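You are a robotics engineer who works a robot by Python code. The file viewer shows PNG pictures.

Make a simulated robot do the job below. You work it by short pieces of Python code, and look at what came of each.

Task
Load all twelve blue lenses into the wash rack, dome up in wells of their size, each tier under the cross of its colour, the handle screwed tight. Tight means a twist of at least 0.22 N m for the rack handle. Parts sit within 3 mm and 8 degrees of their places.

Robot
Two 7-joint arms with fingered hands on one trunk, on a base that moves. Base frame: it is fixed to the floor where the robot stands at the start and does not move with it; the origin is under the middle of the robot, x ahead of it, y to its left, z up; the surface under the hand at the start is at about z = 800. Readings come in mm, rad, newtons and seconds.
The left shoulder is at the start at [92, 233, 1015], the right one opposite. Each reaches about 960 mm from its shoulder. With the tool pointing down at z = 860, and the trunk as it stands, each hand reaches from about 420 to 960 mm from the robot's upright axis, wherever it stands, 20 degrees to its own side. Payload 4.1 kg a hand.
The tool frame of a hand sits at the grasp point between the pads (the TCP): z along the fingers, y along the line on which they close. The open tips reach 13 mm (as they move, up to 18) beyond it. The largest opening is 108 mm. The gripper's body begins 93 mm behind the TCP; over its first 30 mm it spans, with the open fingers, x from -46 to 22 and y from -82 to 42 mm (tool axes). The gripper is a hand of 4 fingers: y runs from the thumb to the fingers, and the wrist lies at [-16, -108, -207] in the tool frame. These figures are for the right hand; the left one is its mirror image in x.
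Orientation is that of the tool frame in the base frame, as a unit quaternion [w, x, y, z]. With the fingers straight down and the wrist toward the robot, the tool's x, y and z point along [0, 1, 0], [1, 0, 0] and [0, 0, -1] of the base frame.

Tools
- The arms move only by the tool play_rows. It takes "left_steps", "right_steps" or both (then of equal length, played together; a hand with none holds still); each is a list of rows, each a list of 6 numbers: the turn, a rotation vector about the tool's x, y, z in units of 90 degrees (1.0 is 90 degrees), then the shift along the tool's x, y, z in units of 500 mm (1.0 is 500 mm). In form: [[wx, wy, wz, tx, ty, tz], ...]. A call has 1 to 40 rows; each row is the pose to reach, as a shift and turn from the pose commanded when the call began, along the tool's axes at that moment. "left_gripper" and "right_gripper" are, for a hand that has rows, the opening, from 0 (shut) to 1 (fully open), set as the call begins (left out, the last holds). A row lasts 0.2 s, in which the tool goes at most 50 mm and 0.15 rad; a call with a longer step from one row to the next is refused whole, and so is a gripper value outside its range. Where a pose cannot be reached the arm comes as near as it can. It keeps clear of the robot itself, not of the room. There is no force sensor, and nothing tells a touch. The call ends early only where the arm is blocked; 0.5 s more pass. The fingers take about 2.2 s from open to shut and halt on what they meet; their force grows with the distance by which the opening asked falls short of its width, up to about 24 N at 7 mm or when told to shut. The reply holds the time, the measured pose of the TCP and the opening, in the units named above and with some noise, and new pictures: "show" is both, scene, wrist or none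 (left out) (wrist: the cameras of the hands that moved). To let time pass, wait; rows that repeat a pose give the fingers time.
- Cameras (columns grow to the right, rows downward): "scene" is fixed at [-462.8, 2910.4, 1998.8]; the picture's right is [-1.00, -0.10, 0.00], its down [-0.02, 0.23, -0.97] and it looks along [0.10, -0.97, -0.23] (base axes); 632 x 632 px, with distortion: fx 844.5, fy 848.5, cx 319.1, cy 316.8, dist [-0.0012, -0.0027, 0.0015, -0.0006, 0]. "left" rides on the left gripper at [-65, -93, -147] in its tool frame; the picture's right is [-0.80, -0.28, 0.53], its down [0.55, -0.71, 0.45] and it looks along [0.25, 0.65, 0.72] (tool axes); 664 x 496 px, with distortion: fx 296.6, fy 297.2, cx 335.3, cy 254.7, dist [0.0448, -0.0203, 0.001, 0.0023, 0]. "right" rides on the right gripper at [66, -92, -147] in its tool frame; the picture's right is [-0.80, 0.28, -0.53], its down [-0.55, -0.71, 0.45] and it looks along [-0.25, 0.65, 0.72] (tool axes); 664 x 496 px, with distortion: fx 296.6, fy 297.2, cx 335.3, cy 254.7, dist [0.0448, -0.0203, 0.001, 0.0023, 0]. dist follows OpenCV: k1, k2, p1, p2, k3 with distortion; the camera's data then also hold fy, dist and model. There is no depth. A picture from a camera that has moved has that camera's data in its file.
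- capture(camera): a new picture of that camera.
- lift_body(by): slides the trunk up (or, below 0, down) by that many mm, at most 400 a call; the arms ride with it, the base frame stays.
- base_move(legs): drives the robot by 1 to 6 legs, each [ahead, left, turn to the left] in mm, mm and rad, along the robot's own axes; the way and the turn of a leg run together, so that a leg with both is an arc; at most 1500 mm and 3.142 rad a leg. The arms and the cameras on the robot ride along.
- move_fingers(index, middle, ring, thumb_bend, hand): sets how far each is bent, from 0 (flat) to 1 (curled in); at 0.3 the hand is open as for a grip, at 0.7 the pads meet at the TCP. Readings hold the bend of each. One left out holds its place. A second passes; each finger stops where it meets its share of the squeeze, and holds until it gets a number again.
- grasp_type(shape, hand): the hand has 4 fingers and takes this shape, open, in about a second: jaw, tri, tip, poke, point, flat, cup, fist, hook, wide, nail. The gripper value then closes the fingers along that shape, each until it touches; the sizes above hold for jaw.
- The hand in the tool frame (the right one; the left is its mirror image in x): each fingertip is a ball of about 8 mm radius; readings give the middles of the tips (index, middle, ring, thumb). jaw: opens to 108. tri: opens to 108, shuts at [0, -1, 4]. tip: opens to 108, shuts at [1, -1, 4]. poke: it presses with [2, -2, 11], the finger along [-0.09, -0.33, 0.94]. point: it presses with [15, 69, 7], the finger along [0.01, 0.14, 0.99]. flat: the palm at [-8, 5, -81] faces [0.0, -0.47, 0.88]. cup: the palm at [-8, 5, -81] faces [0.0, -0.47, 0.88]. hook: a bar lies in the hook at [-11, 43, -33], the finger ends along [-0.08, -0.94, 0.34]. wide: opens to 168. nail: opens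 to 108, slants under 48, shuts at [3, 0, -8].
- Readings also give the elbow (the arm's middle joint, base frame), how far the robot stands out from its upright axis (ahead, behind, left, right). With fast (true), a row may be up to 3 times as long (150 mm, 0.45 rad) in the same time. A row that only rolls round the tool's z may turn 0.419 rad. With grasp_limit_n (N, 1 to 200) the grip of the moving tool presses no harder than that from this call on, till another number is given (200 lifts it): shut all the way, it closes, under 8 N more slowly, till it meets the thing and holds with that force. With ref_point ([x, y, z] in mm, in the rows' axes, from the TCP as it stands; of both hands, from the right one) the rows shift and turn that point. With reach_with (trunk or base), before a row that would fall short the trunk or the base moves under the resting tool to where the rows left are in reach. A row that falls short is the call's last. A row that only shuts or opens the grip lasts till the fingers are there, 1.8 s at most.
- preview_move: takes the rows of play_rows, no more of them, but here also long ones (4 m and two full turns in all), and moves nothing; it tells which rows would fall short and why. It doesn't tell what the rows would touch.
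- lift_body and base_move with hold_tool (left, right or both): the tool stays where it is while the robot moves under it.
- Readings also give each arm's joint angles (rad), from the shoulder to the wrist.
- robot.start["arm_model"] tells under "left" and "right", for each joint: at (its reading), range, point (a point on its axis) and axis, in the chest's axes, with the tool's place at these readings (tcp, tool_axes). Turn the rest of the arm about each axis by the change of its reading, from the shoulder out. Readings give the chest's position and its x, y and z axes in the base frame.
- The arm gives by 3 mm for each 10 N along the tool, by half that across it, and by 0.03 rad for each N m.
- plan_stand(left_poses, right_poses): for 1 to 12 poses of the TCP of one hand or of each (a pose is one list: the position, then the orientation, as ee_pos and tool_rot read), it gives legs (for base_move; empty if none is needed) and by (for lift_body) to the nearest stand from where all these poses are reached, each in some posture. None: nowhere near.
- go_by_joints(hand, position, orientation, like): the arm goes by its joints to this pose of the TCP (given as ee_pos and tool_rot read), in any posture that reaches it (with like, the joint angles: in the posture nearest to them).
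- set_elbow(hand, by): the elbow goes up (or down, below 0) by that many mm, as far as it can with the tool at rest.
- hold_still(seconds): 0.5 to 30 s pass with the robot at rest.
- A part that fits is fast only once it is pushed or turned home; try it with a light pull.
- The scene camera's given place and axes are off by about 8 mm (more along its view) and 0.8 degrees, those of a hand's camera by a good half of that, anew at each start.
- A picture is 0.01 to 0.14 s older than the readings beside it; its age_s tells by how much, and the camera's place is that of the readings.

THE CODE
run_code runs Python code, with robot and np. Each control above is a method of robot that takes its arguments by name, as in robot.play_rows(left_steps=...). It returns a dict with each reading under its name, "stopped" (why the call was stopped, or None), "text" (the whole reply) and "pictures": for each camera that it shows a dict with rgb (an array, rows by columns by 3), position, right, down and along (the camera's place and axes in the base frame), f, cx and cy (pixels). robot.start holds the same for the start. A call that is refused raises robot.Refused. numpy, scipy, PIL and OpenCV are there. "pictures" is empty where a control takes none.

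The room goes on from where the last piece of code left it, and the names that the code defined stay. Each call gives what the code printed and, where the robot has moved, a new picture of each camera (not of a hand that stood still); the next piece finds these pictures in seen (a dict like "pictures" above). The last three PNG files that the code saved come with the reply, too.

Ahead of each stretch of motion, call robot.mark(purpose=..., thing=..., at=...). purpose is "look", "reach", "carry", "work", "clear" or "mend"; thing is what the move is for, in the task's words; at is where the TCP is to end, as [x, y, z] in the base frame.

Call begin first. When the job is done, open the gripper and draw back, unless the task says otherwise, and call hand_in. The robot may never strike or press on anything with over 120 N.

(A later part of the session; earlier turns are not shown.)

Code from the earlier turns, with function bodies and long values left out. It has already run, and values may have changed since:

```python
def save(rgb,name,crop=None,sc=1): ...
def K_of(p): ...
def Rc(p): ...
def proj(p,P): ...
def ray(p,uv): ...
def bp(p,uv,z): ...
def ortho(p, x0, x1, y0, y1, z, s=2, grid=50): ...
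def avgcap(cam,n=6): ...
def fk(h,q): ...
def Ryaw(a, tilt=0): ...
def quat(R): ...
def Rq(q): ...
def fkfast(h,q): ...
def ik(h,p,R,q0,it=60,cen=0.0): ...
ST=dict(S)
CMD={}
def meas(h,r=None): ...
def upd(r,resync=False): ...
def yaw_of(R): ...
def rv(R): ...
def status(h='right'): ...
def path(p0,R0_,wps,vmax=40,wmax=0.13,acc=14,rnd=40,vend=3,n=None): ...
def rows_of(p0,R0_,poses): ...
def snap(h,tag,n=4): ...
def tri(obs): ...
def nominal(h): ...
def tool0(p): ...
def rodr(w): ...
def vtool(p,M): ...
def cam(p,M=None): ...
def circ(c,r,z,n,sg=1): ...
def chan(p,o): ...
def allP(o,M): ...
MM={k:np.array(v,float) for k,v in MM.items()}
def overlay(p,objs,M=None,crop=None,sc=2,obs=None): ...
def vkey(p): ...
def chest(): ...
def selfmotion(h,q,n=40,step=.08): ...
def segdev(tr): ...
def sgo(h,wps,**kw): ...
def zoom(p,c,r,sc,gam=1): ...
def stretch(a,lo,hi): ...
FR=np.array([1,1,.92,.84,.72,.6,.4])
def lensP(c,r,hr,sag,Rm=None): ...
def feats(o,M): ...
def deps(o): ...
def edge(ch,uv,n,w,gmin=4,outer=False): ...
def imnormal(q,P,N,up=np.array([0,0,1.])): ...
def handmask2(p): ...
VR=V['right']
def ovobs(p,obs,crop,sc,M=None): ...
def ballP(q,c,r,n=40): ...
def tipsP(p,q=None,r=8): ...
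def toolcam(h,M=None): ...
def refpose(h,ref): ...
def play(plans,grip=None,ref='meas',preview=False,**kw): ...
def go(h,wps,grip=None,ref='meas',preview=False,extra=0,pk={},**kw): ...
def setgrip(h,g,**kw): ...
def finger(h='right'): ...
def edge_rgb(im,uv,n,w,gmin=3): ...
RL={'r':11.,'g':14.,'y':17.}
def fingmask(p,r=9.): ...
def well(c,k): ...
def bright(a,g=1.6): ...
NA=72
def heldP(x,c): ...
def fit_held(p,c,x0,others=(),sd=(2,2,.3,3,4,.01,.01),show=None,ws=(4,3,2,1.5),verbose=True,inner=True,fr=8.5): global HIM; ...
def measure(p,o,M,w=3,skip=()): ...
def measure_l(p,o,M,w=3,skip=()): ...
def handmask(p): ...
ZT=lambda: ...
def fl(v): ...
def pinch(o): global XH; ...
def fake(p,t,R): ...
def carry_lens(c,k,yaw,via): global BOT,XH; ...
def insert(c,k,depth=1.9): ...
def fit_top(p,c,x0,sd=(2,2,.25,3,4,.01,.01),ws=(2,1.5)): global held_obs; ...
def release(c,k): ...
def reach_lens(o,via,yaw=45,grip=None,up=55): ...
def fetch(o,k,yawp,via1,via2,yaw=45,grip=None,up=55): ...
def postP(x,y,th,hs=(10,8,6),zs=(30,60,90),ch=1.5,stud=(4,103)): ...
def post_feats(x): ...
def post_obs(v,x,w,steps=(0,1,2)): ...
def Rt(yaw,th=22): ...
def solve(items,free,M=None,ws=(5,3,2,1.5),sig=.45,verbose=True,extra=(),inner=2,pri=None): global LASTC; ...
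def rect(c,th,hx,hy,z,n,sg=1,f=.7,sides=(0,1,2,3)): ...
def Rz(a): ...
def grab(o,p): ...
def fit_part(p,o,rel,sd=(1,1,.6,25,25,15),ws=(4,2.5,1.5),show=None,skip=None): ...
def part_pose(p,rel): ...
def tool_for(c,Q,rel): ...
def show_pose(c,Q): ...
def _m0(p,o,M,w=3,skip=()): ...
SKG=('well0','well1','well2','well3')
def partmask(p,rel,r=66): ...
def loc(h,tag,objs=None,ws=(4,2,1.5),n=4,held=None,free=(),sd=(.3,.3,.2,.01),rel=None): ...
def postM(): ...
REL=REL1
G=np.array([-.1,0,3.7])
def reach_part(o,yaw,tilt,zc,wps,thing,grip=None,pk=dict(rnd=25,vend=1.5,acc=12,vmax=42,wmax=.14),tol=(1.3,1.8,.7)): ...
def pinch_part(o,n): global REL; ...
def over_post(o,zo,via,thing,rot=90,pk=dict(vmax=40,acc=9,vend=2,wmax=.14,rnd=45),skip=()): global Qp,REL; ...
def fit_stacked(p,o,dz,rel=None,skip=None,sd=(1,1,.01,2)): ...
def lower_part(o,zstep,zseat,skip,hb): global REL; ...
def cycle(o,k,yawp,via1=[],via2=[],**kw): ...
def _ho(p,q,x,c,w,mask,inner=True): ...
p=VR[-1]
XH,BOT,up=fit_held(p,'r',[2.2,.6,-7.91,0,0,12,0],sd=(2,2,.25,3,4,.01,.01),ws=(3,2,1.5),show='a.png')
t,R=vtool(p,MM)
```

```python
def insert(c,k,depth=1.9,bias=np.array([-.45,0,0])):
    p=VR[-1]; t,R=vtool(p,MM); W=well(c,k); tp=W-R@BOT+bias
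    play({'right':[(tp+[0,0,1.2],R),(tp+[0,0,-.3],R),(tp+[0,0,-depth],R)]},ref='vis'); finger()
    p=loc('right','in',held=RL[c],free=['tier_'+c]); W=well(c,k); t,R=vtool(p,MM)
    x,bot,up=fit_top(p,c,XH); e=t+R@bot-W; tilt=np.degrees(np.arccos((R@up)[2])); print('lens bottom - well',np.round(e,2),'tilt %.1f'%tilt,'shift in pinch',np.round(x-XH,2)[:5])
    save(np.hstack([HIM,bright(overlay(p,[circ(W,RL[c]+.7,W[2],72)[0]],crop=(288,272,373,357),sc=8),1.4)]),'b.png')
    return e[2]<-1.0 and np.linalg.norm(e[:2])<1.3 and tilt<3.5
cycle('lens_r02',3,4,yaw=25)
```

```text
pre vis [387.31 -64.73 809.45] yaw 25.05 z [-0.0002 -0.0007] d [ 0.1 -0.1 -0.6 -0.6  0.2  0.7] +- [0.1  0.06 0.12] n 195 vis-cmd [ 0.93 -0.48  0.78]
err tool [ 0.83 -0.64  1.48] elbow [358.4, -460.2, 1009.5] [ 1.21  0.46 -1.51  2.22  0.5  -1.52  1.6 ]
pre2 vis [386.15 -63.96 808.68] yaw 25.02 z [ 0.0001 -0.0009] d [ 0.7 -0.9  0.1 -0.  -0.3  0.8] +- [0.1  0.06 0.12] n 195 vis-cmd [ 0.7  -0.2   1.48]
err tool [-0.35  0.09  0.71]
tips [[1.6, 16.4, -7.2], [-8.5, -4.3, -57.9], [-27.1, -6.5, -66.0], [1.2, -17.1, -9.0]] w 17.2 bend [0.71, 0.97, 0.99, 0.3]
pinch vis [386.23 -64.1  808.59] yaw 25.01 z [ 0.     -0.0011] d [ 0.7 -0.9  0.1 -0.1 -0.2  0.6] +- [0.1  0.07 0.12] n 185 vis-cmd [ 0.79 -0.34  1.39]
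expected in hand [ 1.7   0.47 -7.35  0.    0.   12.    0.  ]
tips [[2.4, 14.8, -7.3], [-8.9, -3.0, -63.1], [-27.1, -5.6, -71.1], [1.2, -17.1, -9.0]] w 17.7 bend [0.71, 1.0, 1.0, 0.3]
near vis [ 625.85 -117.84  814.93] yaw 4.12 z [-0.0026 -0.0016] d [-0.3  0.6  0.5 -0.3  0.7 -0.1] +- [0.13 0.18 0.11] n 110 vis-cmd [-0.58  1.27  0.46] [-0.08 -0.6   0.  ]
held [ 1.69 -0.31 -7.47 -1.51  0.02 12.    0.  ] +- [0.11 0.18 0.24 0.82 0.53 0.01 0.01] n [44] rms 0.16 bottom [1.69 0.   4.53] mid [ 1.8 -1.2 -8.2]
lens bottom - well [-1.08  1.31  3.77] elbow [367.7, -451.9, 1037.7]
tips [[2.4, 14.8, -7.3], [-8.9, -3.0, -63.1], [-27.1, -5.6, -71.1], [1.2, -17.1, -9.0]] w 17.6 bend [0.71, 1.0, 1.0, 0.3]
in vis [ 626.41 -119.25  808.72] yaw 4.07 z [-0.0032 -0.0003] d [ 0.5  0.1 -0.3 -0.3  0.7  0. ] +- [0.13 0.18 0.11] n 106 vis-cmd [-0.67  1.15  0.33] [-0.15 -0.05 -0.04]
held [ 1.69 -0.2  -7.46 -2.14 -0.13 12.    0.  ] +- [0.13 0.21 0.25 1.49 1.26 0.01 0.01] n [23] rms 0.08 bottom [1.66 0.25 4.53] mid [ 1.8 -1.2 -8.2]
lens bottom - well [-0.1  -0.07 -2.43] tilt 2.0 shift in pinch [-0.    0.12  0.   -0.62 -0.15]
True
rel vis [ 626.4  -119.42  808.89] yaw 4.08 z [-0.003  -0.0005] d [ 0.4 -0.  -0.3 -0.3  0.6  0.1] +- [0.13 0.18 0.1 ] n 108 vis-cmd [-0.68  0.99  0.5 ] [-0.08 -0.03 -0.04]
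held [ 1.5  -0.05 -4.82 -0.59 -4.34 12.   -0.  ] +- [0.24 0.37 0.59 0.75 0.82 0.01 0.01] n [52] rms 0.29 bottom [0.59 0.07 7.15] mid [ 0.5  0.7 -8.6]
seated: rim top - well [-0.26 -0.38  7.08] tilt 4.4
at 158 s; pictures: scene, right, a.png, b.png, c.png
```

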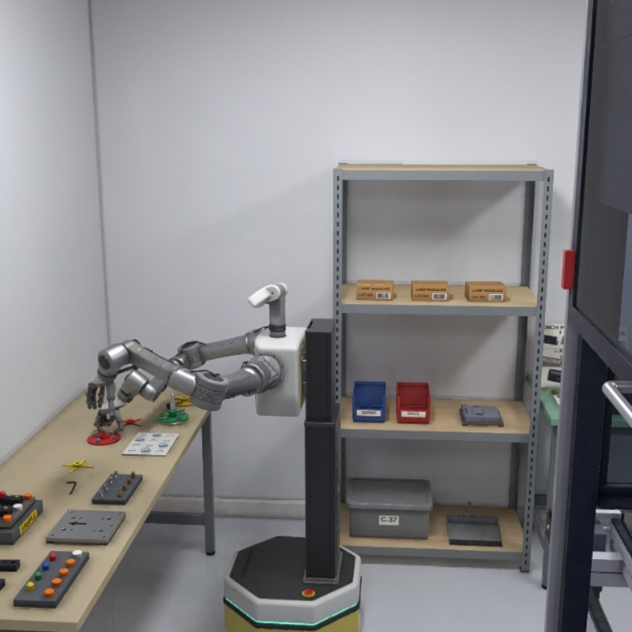

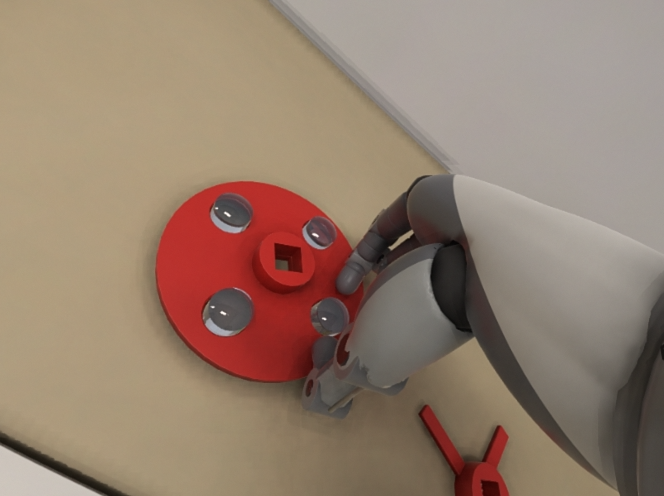

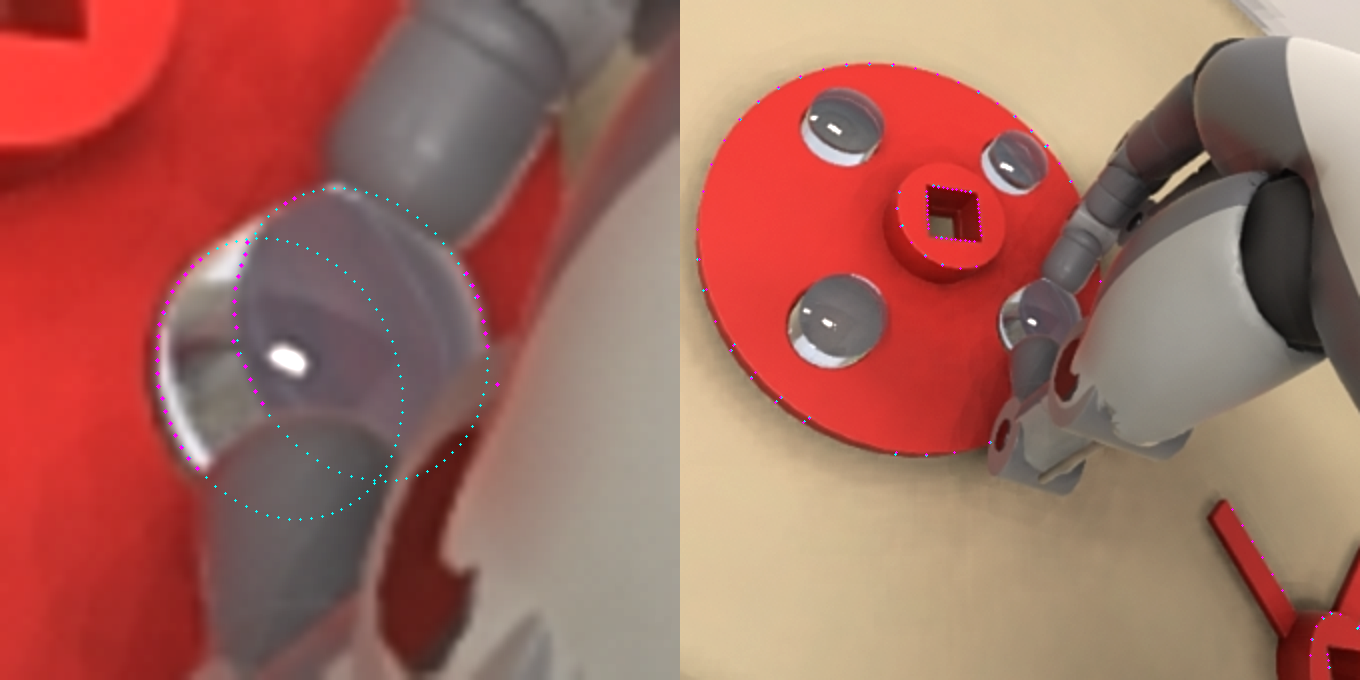

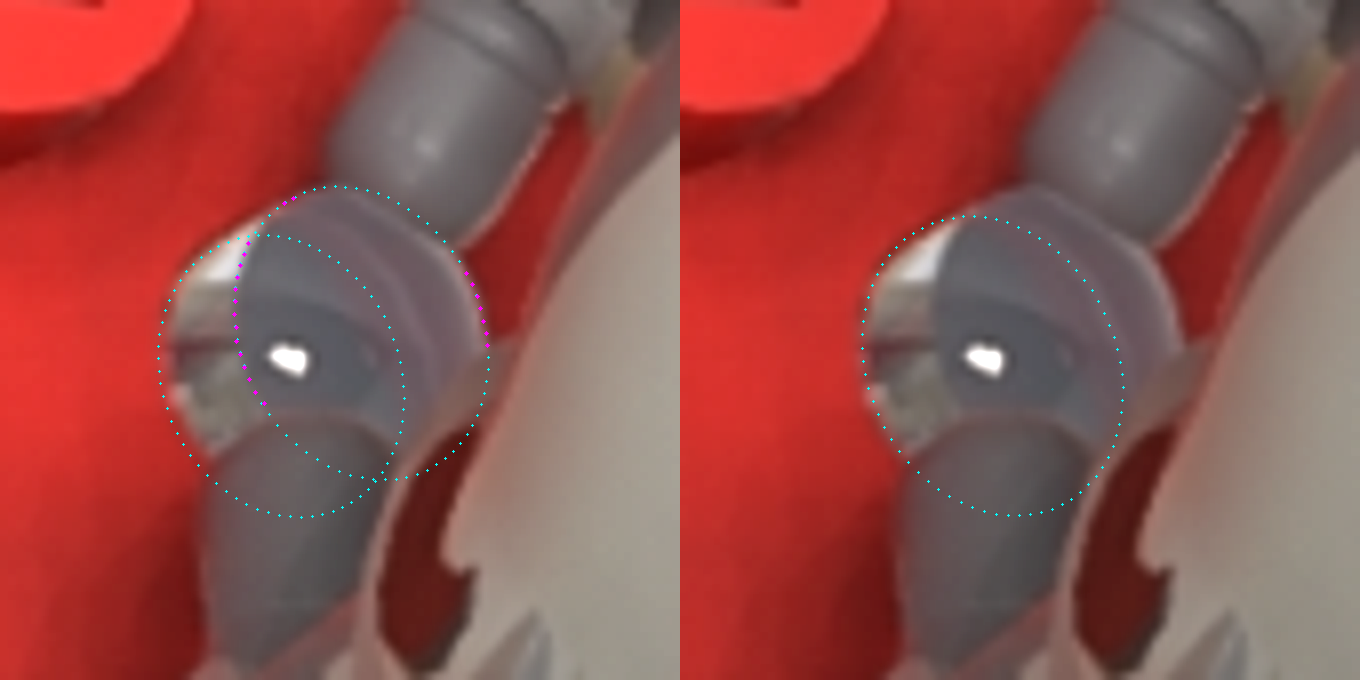

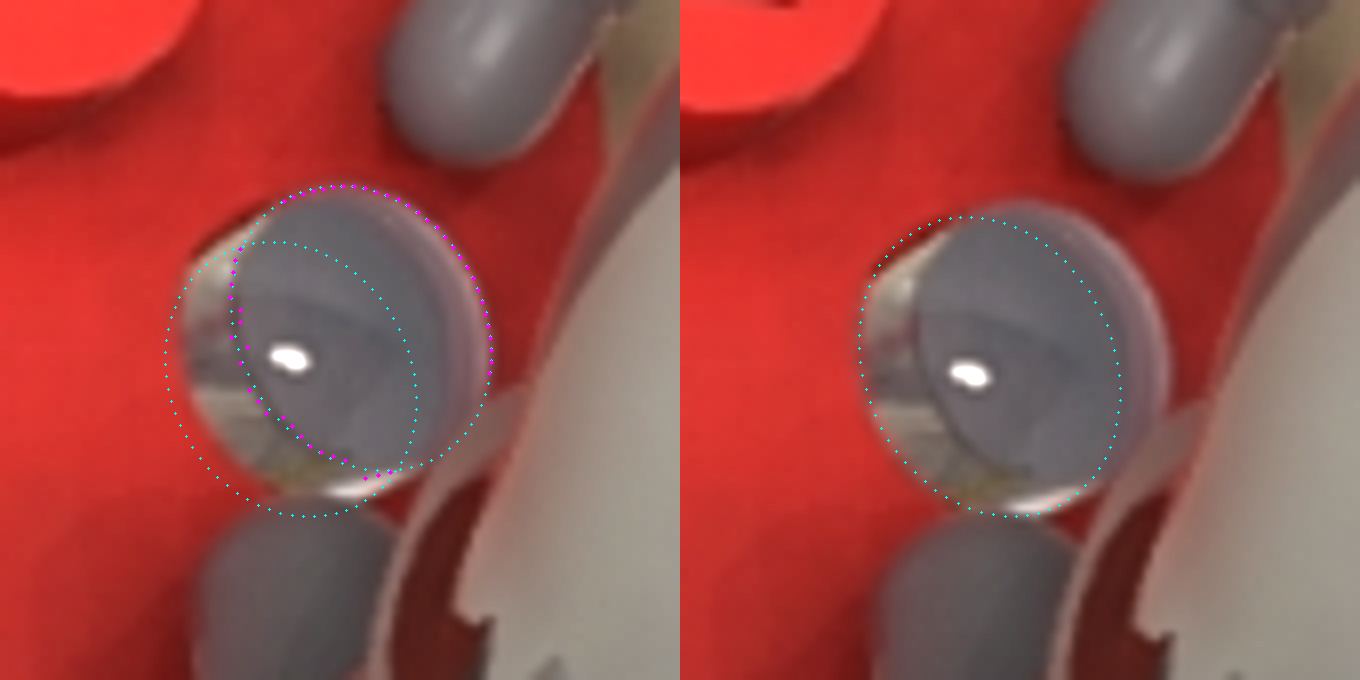

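```python
x,y,th=MM['tier_r']; yw=th+90; Rg=Rt(yw,17); tg=np.array([x,y,816.6])-Rg@G; pc,Rc_=CMD['right']
robot.mark(purpose='reach',thing='red tier',at=fl(tg))
sgo('right',[(pc+[0,0,40],Rc_),(tg+[0,0,58],Rg)],ref='cmd',pk=dict(rnd=25,vend=4))
p=loc('right','overhub',free=['tier_r'],sd=(.5,.5,.4)); save(bright(p['rgb'],1.2),'c.png',(180,240,440,496),4)
upd(robot.grasp_type(shape='tip',hand='right'))
p=reach_part('tier_r',yw,17,816.6,[],'red tier',grip=.44,pk=dict(vend=1.5,acc=5,vmax=12))
p=pinch_part('tier_r',14)
```

```text
overhub vis [635.67 -76.8  877.88] yaw 33.23 z [-0.1588  0.2418] d [-0.4  0.3 -0.1 -0.2  0.   1. ] +- [0.1  0.11 0.16] n 162 vis-cmd [-0.01  0.07 -0.28] [0.14 0.32 0.06]
pregrip vis [634.84 -76.68 821.13] yaw 33.17 z [-0.1597  0.2401] d [-0.3  0.7  0.1  0.6  0.   0.4] +- [0.06 0.1  0.13] n 179 vis-cmd [-0.98 -0.14  0.66] [0.04 0.01 0.07]
err [-0.41  0.94  0.96] elbow [365.7, -463.1, 1035.4]
pregrip2 vis [636.22 -76.   820.9 ] yaw 33.16 z [-0.1616  0.241 ] d [ 0.3  1.   0.5  0.5 -0.   0.4] +- [0.06 0.1  0.13] n 180 vis-cmd [-0.61  0.37  1.39] [-0.08 -0.01 -0.  ]
err [-0.24 -0.59  0.73]
tips [[0.0, 23.1, 4.9], [-9.9, -3.6, -50.4], [-26.9, -7.8, -60.4], [-1.6, -24.9, 2.4]] w 30.7 bend [0.58, 0.93, 0.95, 0.58]
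pinch vis [635.99 -76.49 821.16] yaw 33.18 z [-0.1588  0.2402] d [-0.1  0.3  0.8  1.   0.2 -0. ] +- [0.07 0.1  0.13] n 179 vis-cmd [-0.84 -0.12  1.65] [0.02 0.14 0.27]
tips z [816.4, 818.4]
part in hand: shift [ 0.06  0.43 -0.59] turn deg [-0.24  0.22  0.05] +- [0.07 0.09 0.17] [0.2  0.22 0.54] n 62 rms 0.16
at 165 s; pictures: scene, right, c.png, a.png
```

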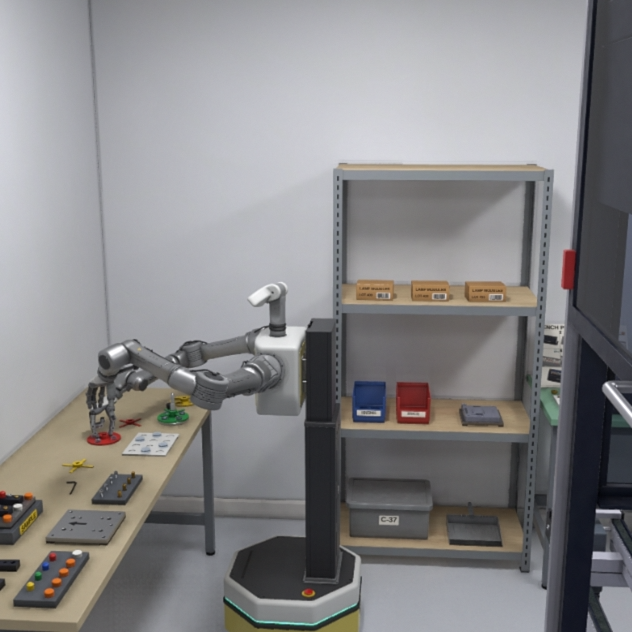

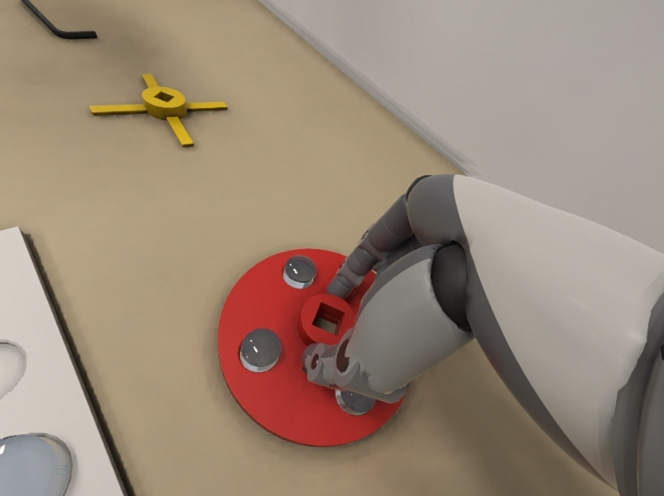

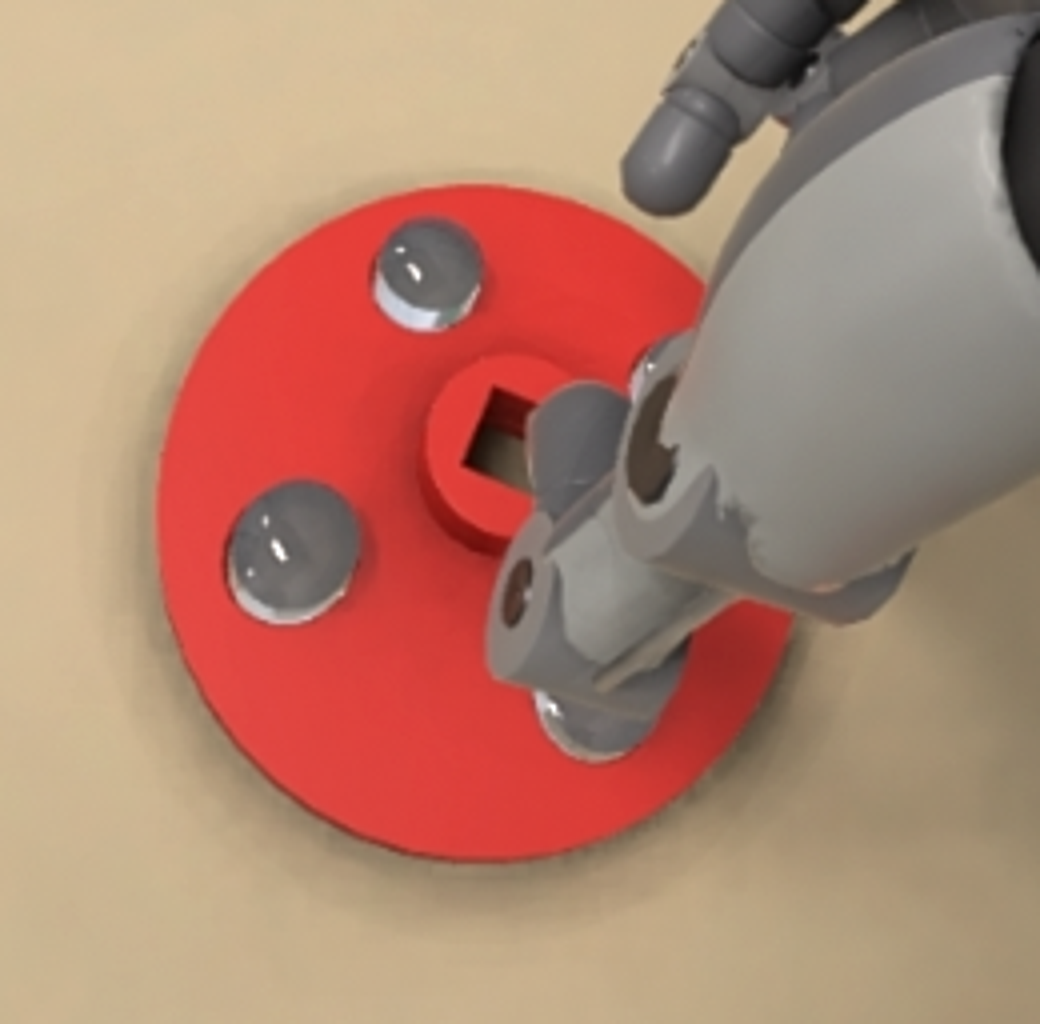

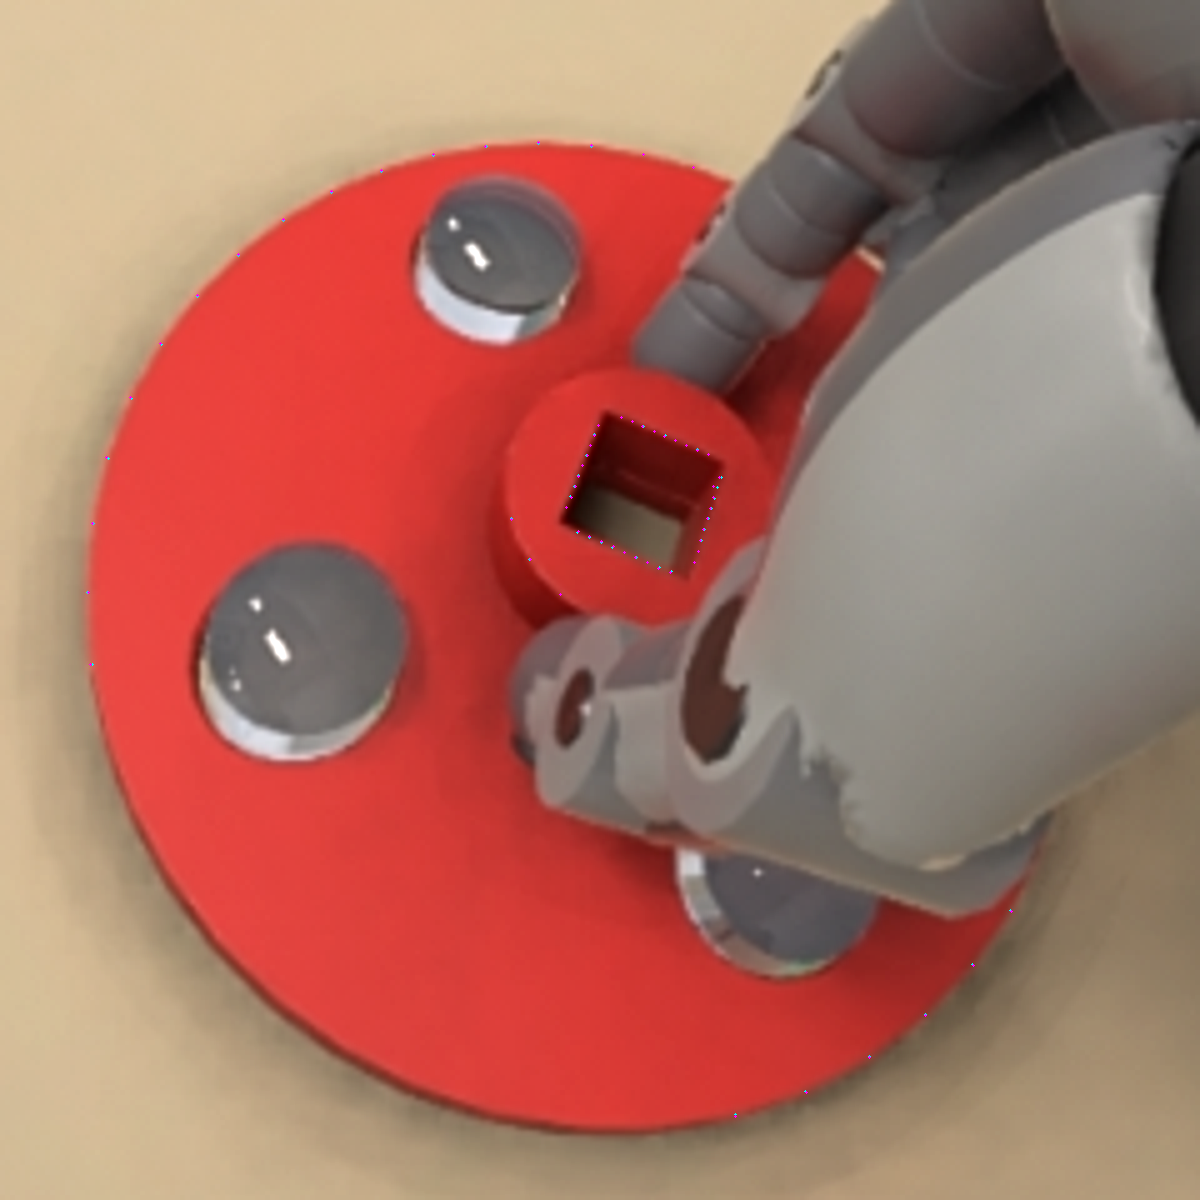

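```python
p=over_post('tier_r',944.,[([560,-170,968],Rt(55,17))],'red tier with its lenses',rot=0,pk=dict(vmax=34,acc=7,vend=2,wmax=.12,rnd=50),skip=SKG)
```

```text
tips [[0.0, 20.5, 4.5], [-8.8, -3.6, -62.6], [-27.5, -5.5, -71.3], [-1.4, -24.3, 3.2]] w 28.9 bend [0.6, 1.0, 1.0, 0.58]
elbow [274.6, -660.0, 1107.9] [ 1.14  1.06 -0.87  1.96  2.11 -1.34 -0.44]
overpost vis [ 424.21 -303.07  945.83] yaw 93.08 z [-0.2959 -0.0227] d [ 0.2  0.4  0.3  0.5  0.1 -0.6] +- [0.2  0.13 0.21] n 162 vis-cmd [ 0.21 -1.03 -1.34]
part in hand: shift [-0.27  1.18  0.07] turn deg [-0.04  0.31  2.72] +- [0.07 0.09 0.18] [0.26 0.24 0.64] n 70 rms 0.16
part at [ 423.27 -304.8   942.59] angle 0.81 tilt [-0.01  0.04]
at 169 s; pictures: scene, right, a.png
```

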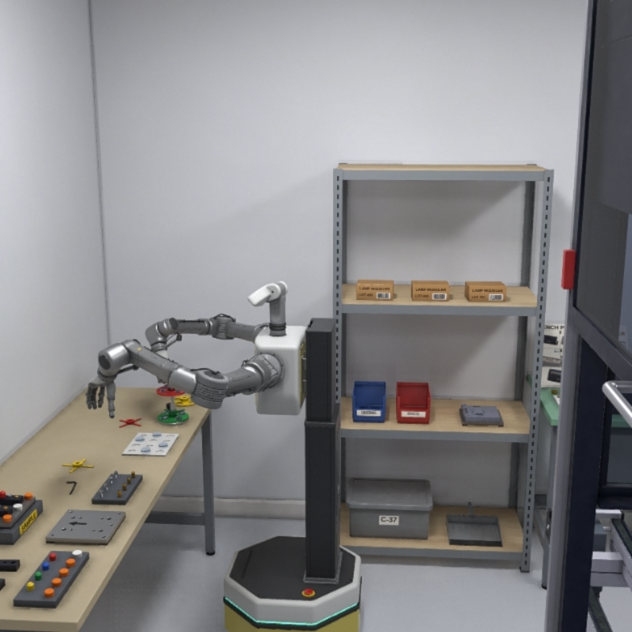

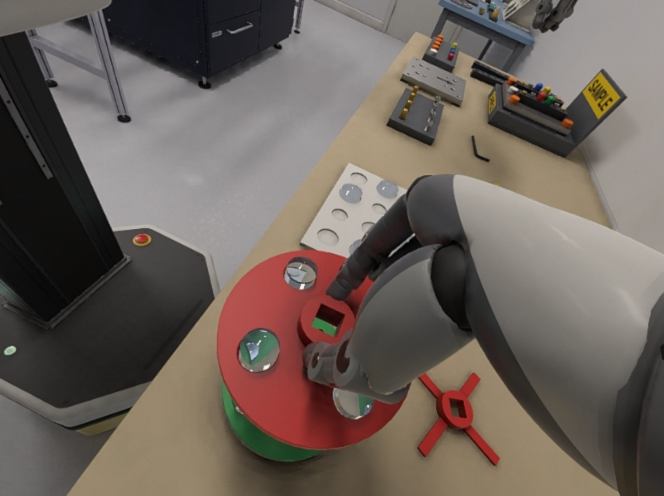

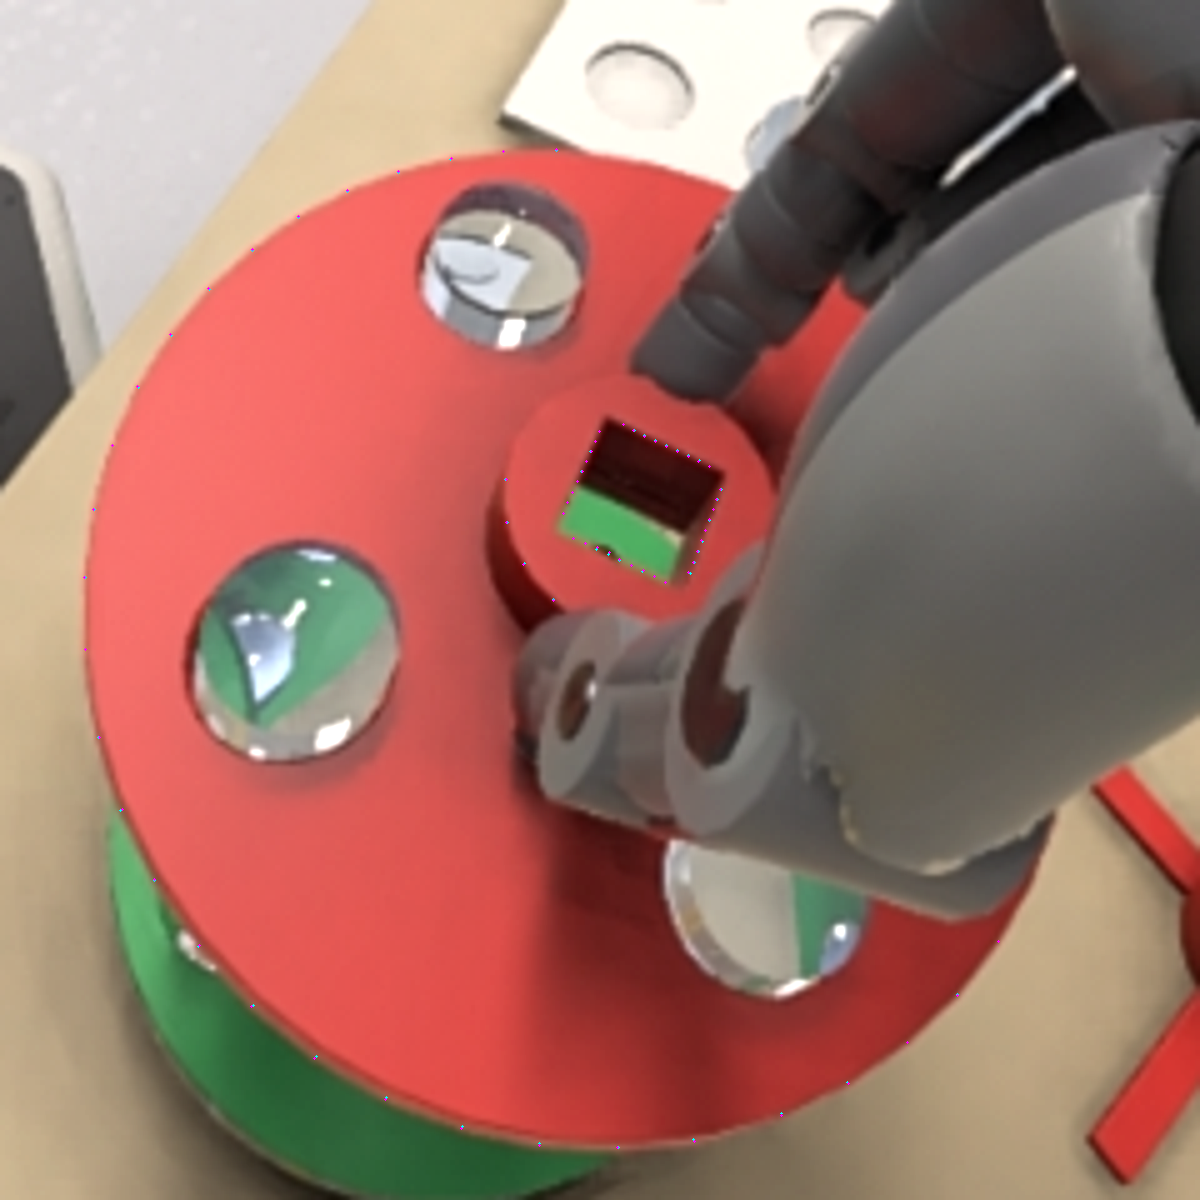

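```python
_meas1=measure
def measure(p,o,M,w=3,skip=()):
    d=_meas1(p,o,M,w,skip)
    if o.startswith('tier') and 'nowell' not in skip:
        q=cam(p,M); off=0; new=[]; hm=handmask(p); ch=chan(p,o)
        if p.get('mask') is not None: hm=hm|p['mask']
        for name,P,N,sh in feats(o,M):
            if name.startswith('well') and name in skip:
                uv,n=imnormal(q,P,N); v=P-q['position']; v=v[:,:2]/np.linalg.norm(v[:,:2],axis=1,keepdims=True); far=np.sum(v*N[:,:2],1)
                for i in np.where(far>.3)[0]:
                    if 6<uv[i,0]<657 and 6<uv[i,1]<489 and not p.get('hm3',hm)[int(uv[i,1]+.5),int(uv[i,0]+.5)]:
                        e=edge(ch,uv[i],n[i],min(w,2.5),8)
                        if e is not None: new.append((off+i,*e,*n[i]))
            off+=len(P)
        d=np.vstack([d,np.array(new).reshape(-1,5)])
    return d
pp=[v for v in VR if v['tag'].startswith('pinch')][-1]
r0=fit_part(pp,'tier_r',grab('tier_r',pp),sd=(1,1,.6,25,25,60),skip=SKG)
r1=fit_part(p,'tier_r',REL,sd=(1,1,.6,25,25,60),skip=SKG,show='a.png'); show_pose(*part_pose(p,r1))
```

```text
part in hand: shift [ 0.    0.09 -0.06] turn deg [-0.31  0.05  0.63] +- [0.07 0.09 0.19] [0.19 0.24 0.16] n 82 rms 0.33
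part in hand: shift [-0.   -0.03  0.04] turn deg [ 0.08 -0.03  0.02] +- [0.06 0.08 0.17] [0.24 0.23 0.17] n 78 rms 0.18
part at [ 423.27 -304.78  942.55] angle 0.79 tilt [0.03 0.13]
at 169 s; pictures: a.png
```

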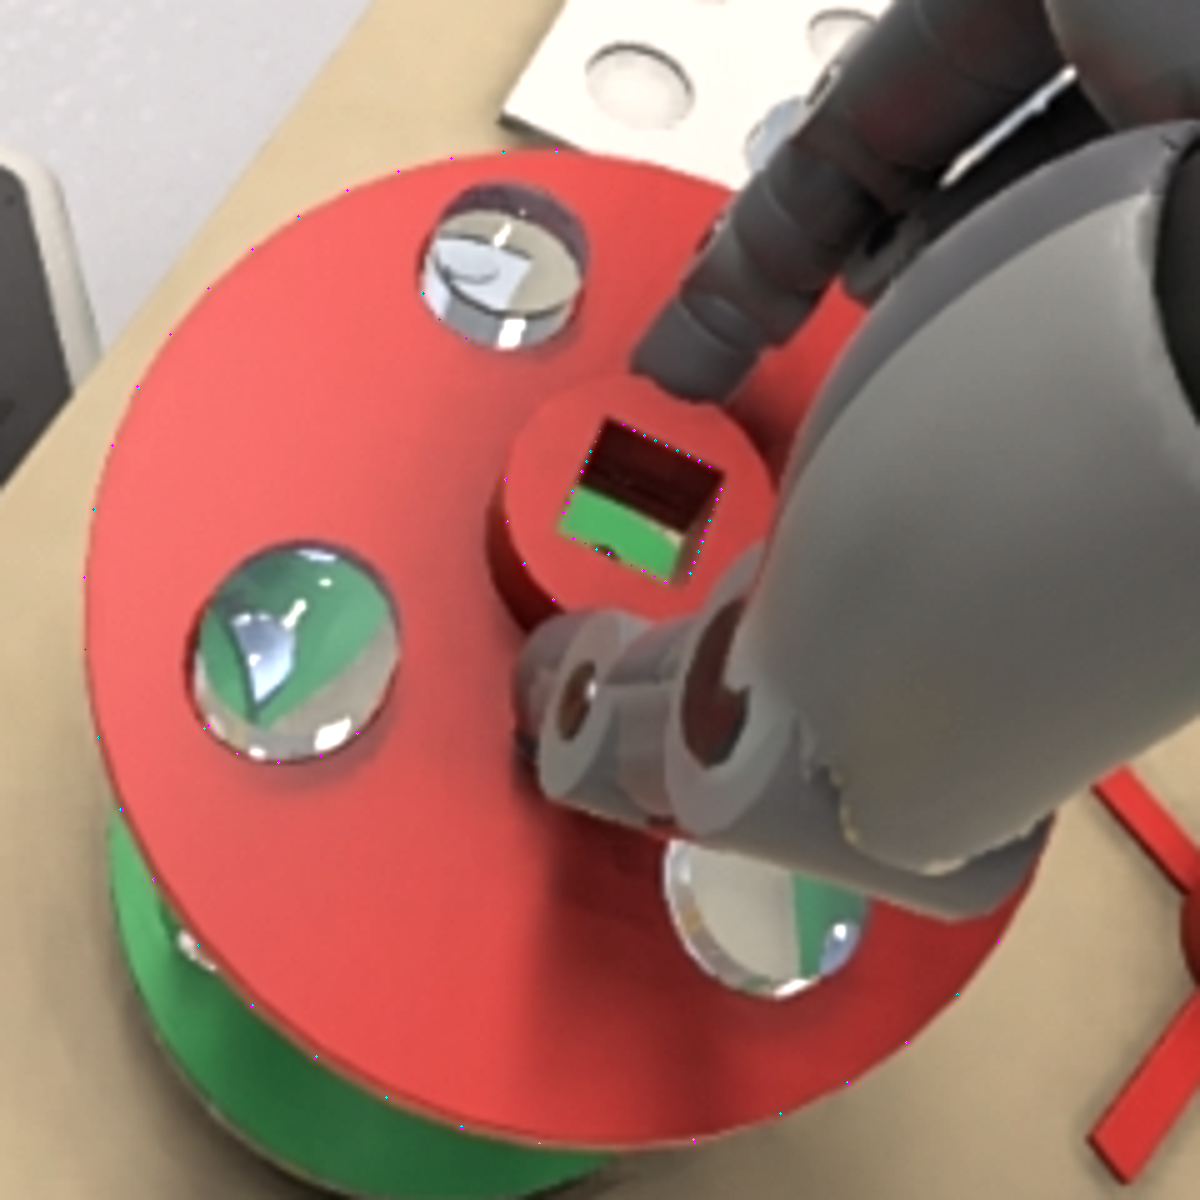

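```python
REL=r1
e=lower_part('tier_r',877.7,845.3,SKG,17.2)
```

```text
onpost vis [ 423.86 -300.27  903.47] yaw 95.96 z [-0.2874 -0.0376] d [ 0.3  1.4 -0.3 -0.   0.1 -1.3] +- [0.17 0.1  0.18] n 227 vis-cmd [ 0.18 -0.47  0.95]
part in hand: shift [-0.13  0.05  0.04] turn deg [ 0.23 -0.28  0.03] +- [0.14 0.07 0.22] [0.21 0.34 0.16] n 45 rms 0.24
part at [ 423.15 -302.08  900.16] angle 3.64 tilt [-0.14  0.38]
offset [-0.35 -0.57  0.  ] -0.02
tips [[0.0, 20.5, 4.5], [-8.8, -3.6, -62.6], [-27.5, -5.5, -71.3], [-1.4, -24.3, 3.2]] w 29.0 bend [0.6, 1.0, 1.0, 0.58]
seat vis [ 423.28 -300.17  865.41] yaw 95.94 z [-0.2872 -0.0371] d [-0.7  1.2 -1.  -0.5 -0.6 -0.8] +- [0.15 0.1  0.15] n 222 vis-cmd [0.02 0.06 1.04]
part in hand: shift [-0.12  0.31 -0.2 ] turn deg [-0.45 -0.3   0.27] +- [0.14 0.08 0.25] [0.23 0.36 0.18] n 45 rms 0.25
part at [ 422.69 -302.25  862.29] angle 3.34 tilt [ 0.18 -0.07]
underside 845.1 want 845.3
at 174 s; pictures: scene, right, a.png
```

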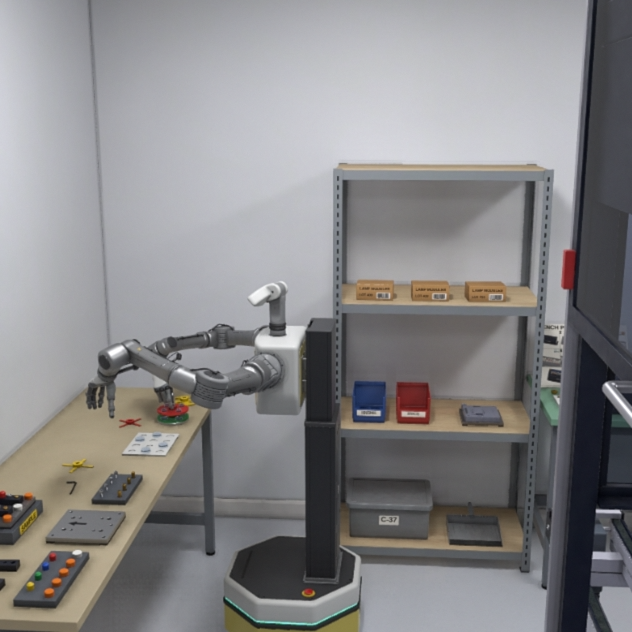

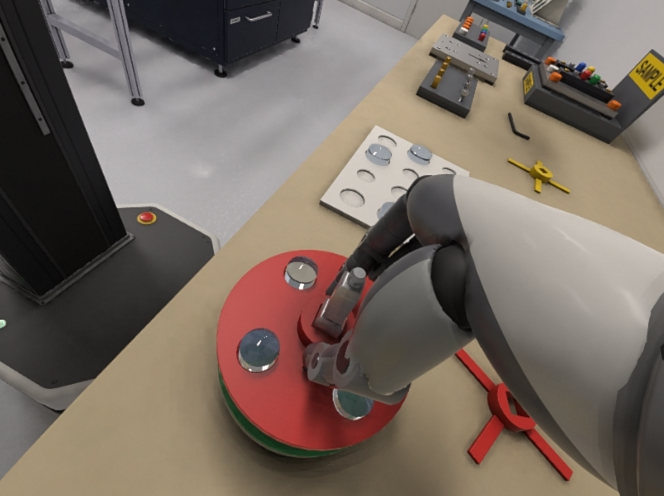

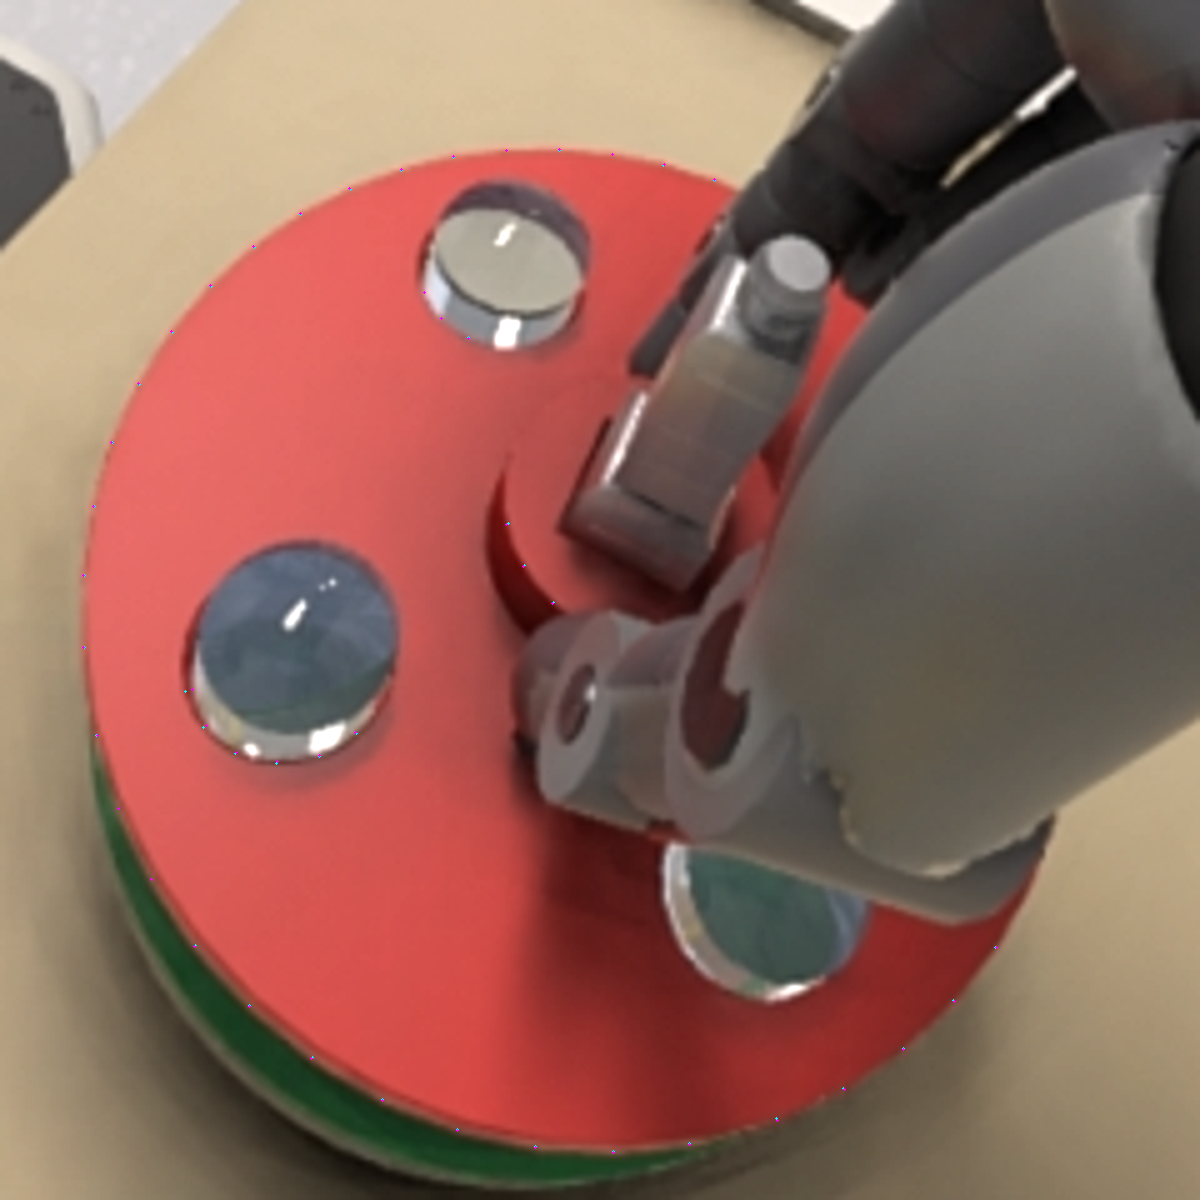

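```python
robot.mark(purpose='clear',thing='red tier',at=[510,-300,900])
setgrip('right',0.44); finger()
pc,Rc_=CMD['right']; x,y,th=MM['cros_r']; yw=th+90; Rg=Rt(yw,11); tg=np.array([x,y,810.])-Rg@G
wps=[(pc+[0,0,25],Rc_),(pc+[95,5,35],Rc_)]
t=go('right',wps+[(tg+[0,0,45],Rg),(tg,Rg)],ref='cmd',preview=True); print(t)
cp,cR=chest(); print(ik('right',cR.T@(tg-cp),cR.T@Rg,ST['right_joint angles'],100)[:3])
if t.startswith('every'):
    p=reach_part('cros_r',yw,11,810.2,wps,'red cross',tol=(1.3,1.8,1.0))
    p=pinch_part('cros_r',10)
```

```text
tips [[1.4, 22.8, 2.8], [-9.3, -3.9, -54.4], [-27.2, -7.1, -63.5], [-1.5, -25.6, 1.8]] w 42.1 bend [0.59, 0.95, 0.97, 0.56]
every row is in reach
right fingertips at the last pose, as now bent (base frame): [[581.0, -235.0, 811.0], [609.0, -255.0, 865.0], [628.0, -252.0, 871.0], [598.0, -280.0, 812.0]]
(array([ 1.24174506,  0.54429045, -1.0190958 ,  1.04105802,  1.95256193, -1.51387032, -1.14353583]), np.float64(0.00011726821924034492), np.float64(0.4932596846299746))
pregrip vis [ 589.51 -255.65  813.73] yaw 107.04 z [-0.1848 -0.0556] d [-0.3  0.3 -1.  -1.  -0.  -0.4] +- [0.17 0.17 0.18] n 331 vis-cmd [-0.25  1.27 -0.42] [ 0.28 -0.2  -0.2 ]
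err [-0.08 -1.57 -0.12] elbow [362.1, -493.8, 1046.0]
tips [[0.9, 21.1, 4.9], [-8.7, -3.9, -55.9], [-27.0, -6.5, -64.5], [-2.0, -25.1, 2.5]] w 30.6 bend [0.59, 0.96, 0.98, 0.58]
pinch vis [ 589.32 -256.03  814.  ] yaw 107.00 z [-0.1835 -0.0561] d [-0.4  0.2 -0.9 -0.6  0.2  0.2] +- [0.18 0.18 0.19] n 327 vis-cmd [-0.43  0.89 -0.15] [-0.41 -0.01 -0.04]
tips z [809.4, 811.2]
part in hand: shift [ 0.2   0.56 -1.02] turn deg [0.24 0.24 0.11] +- [0.08 0.17 0.29] [0.28 0.38 0.15] n 67 rms 0.20
at 179 s; pictures: scene, right, a.png
```

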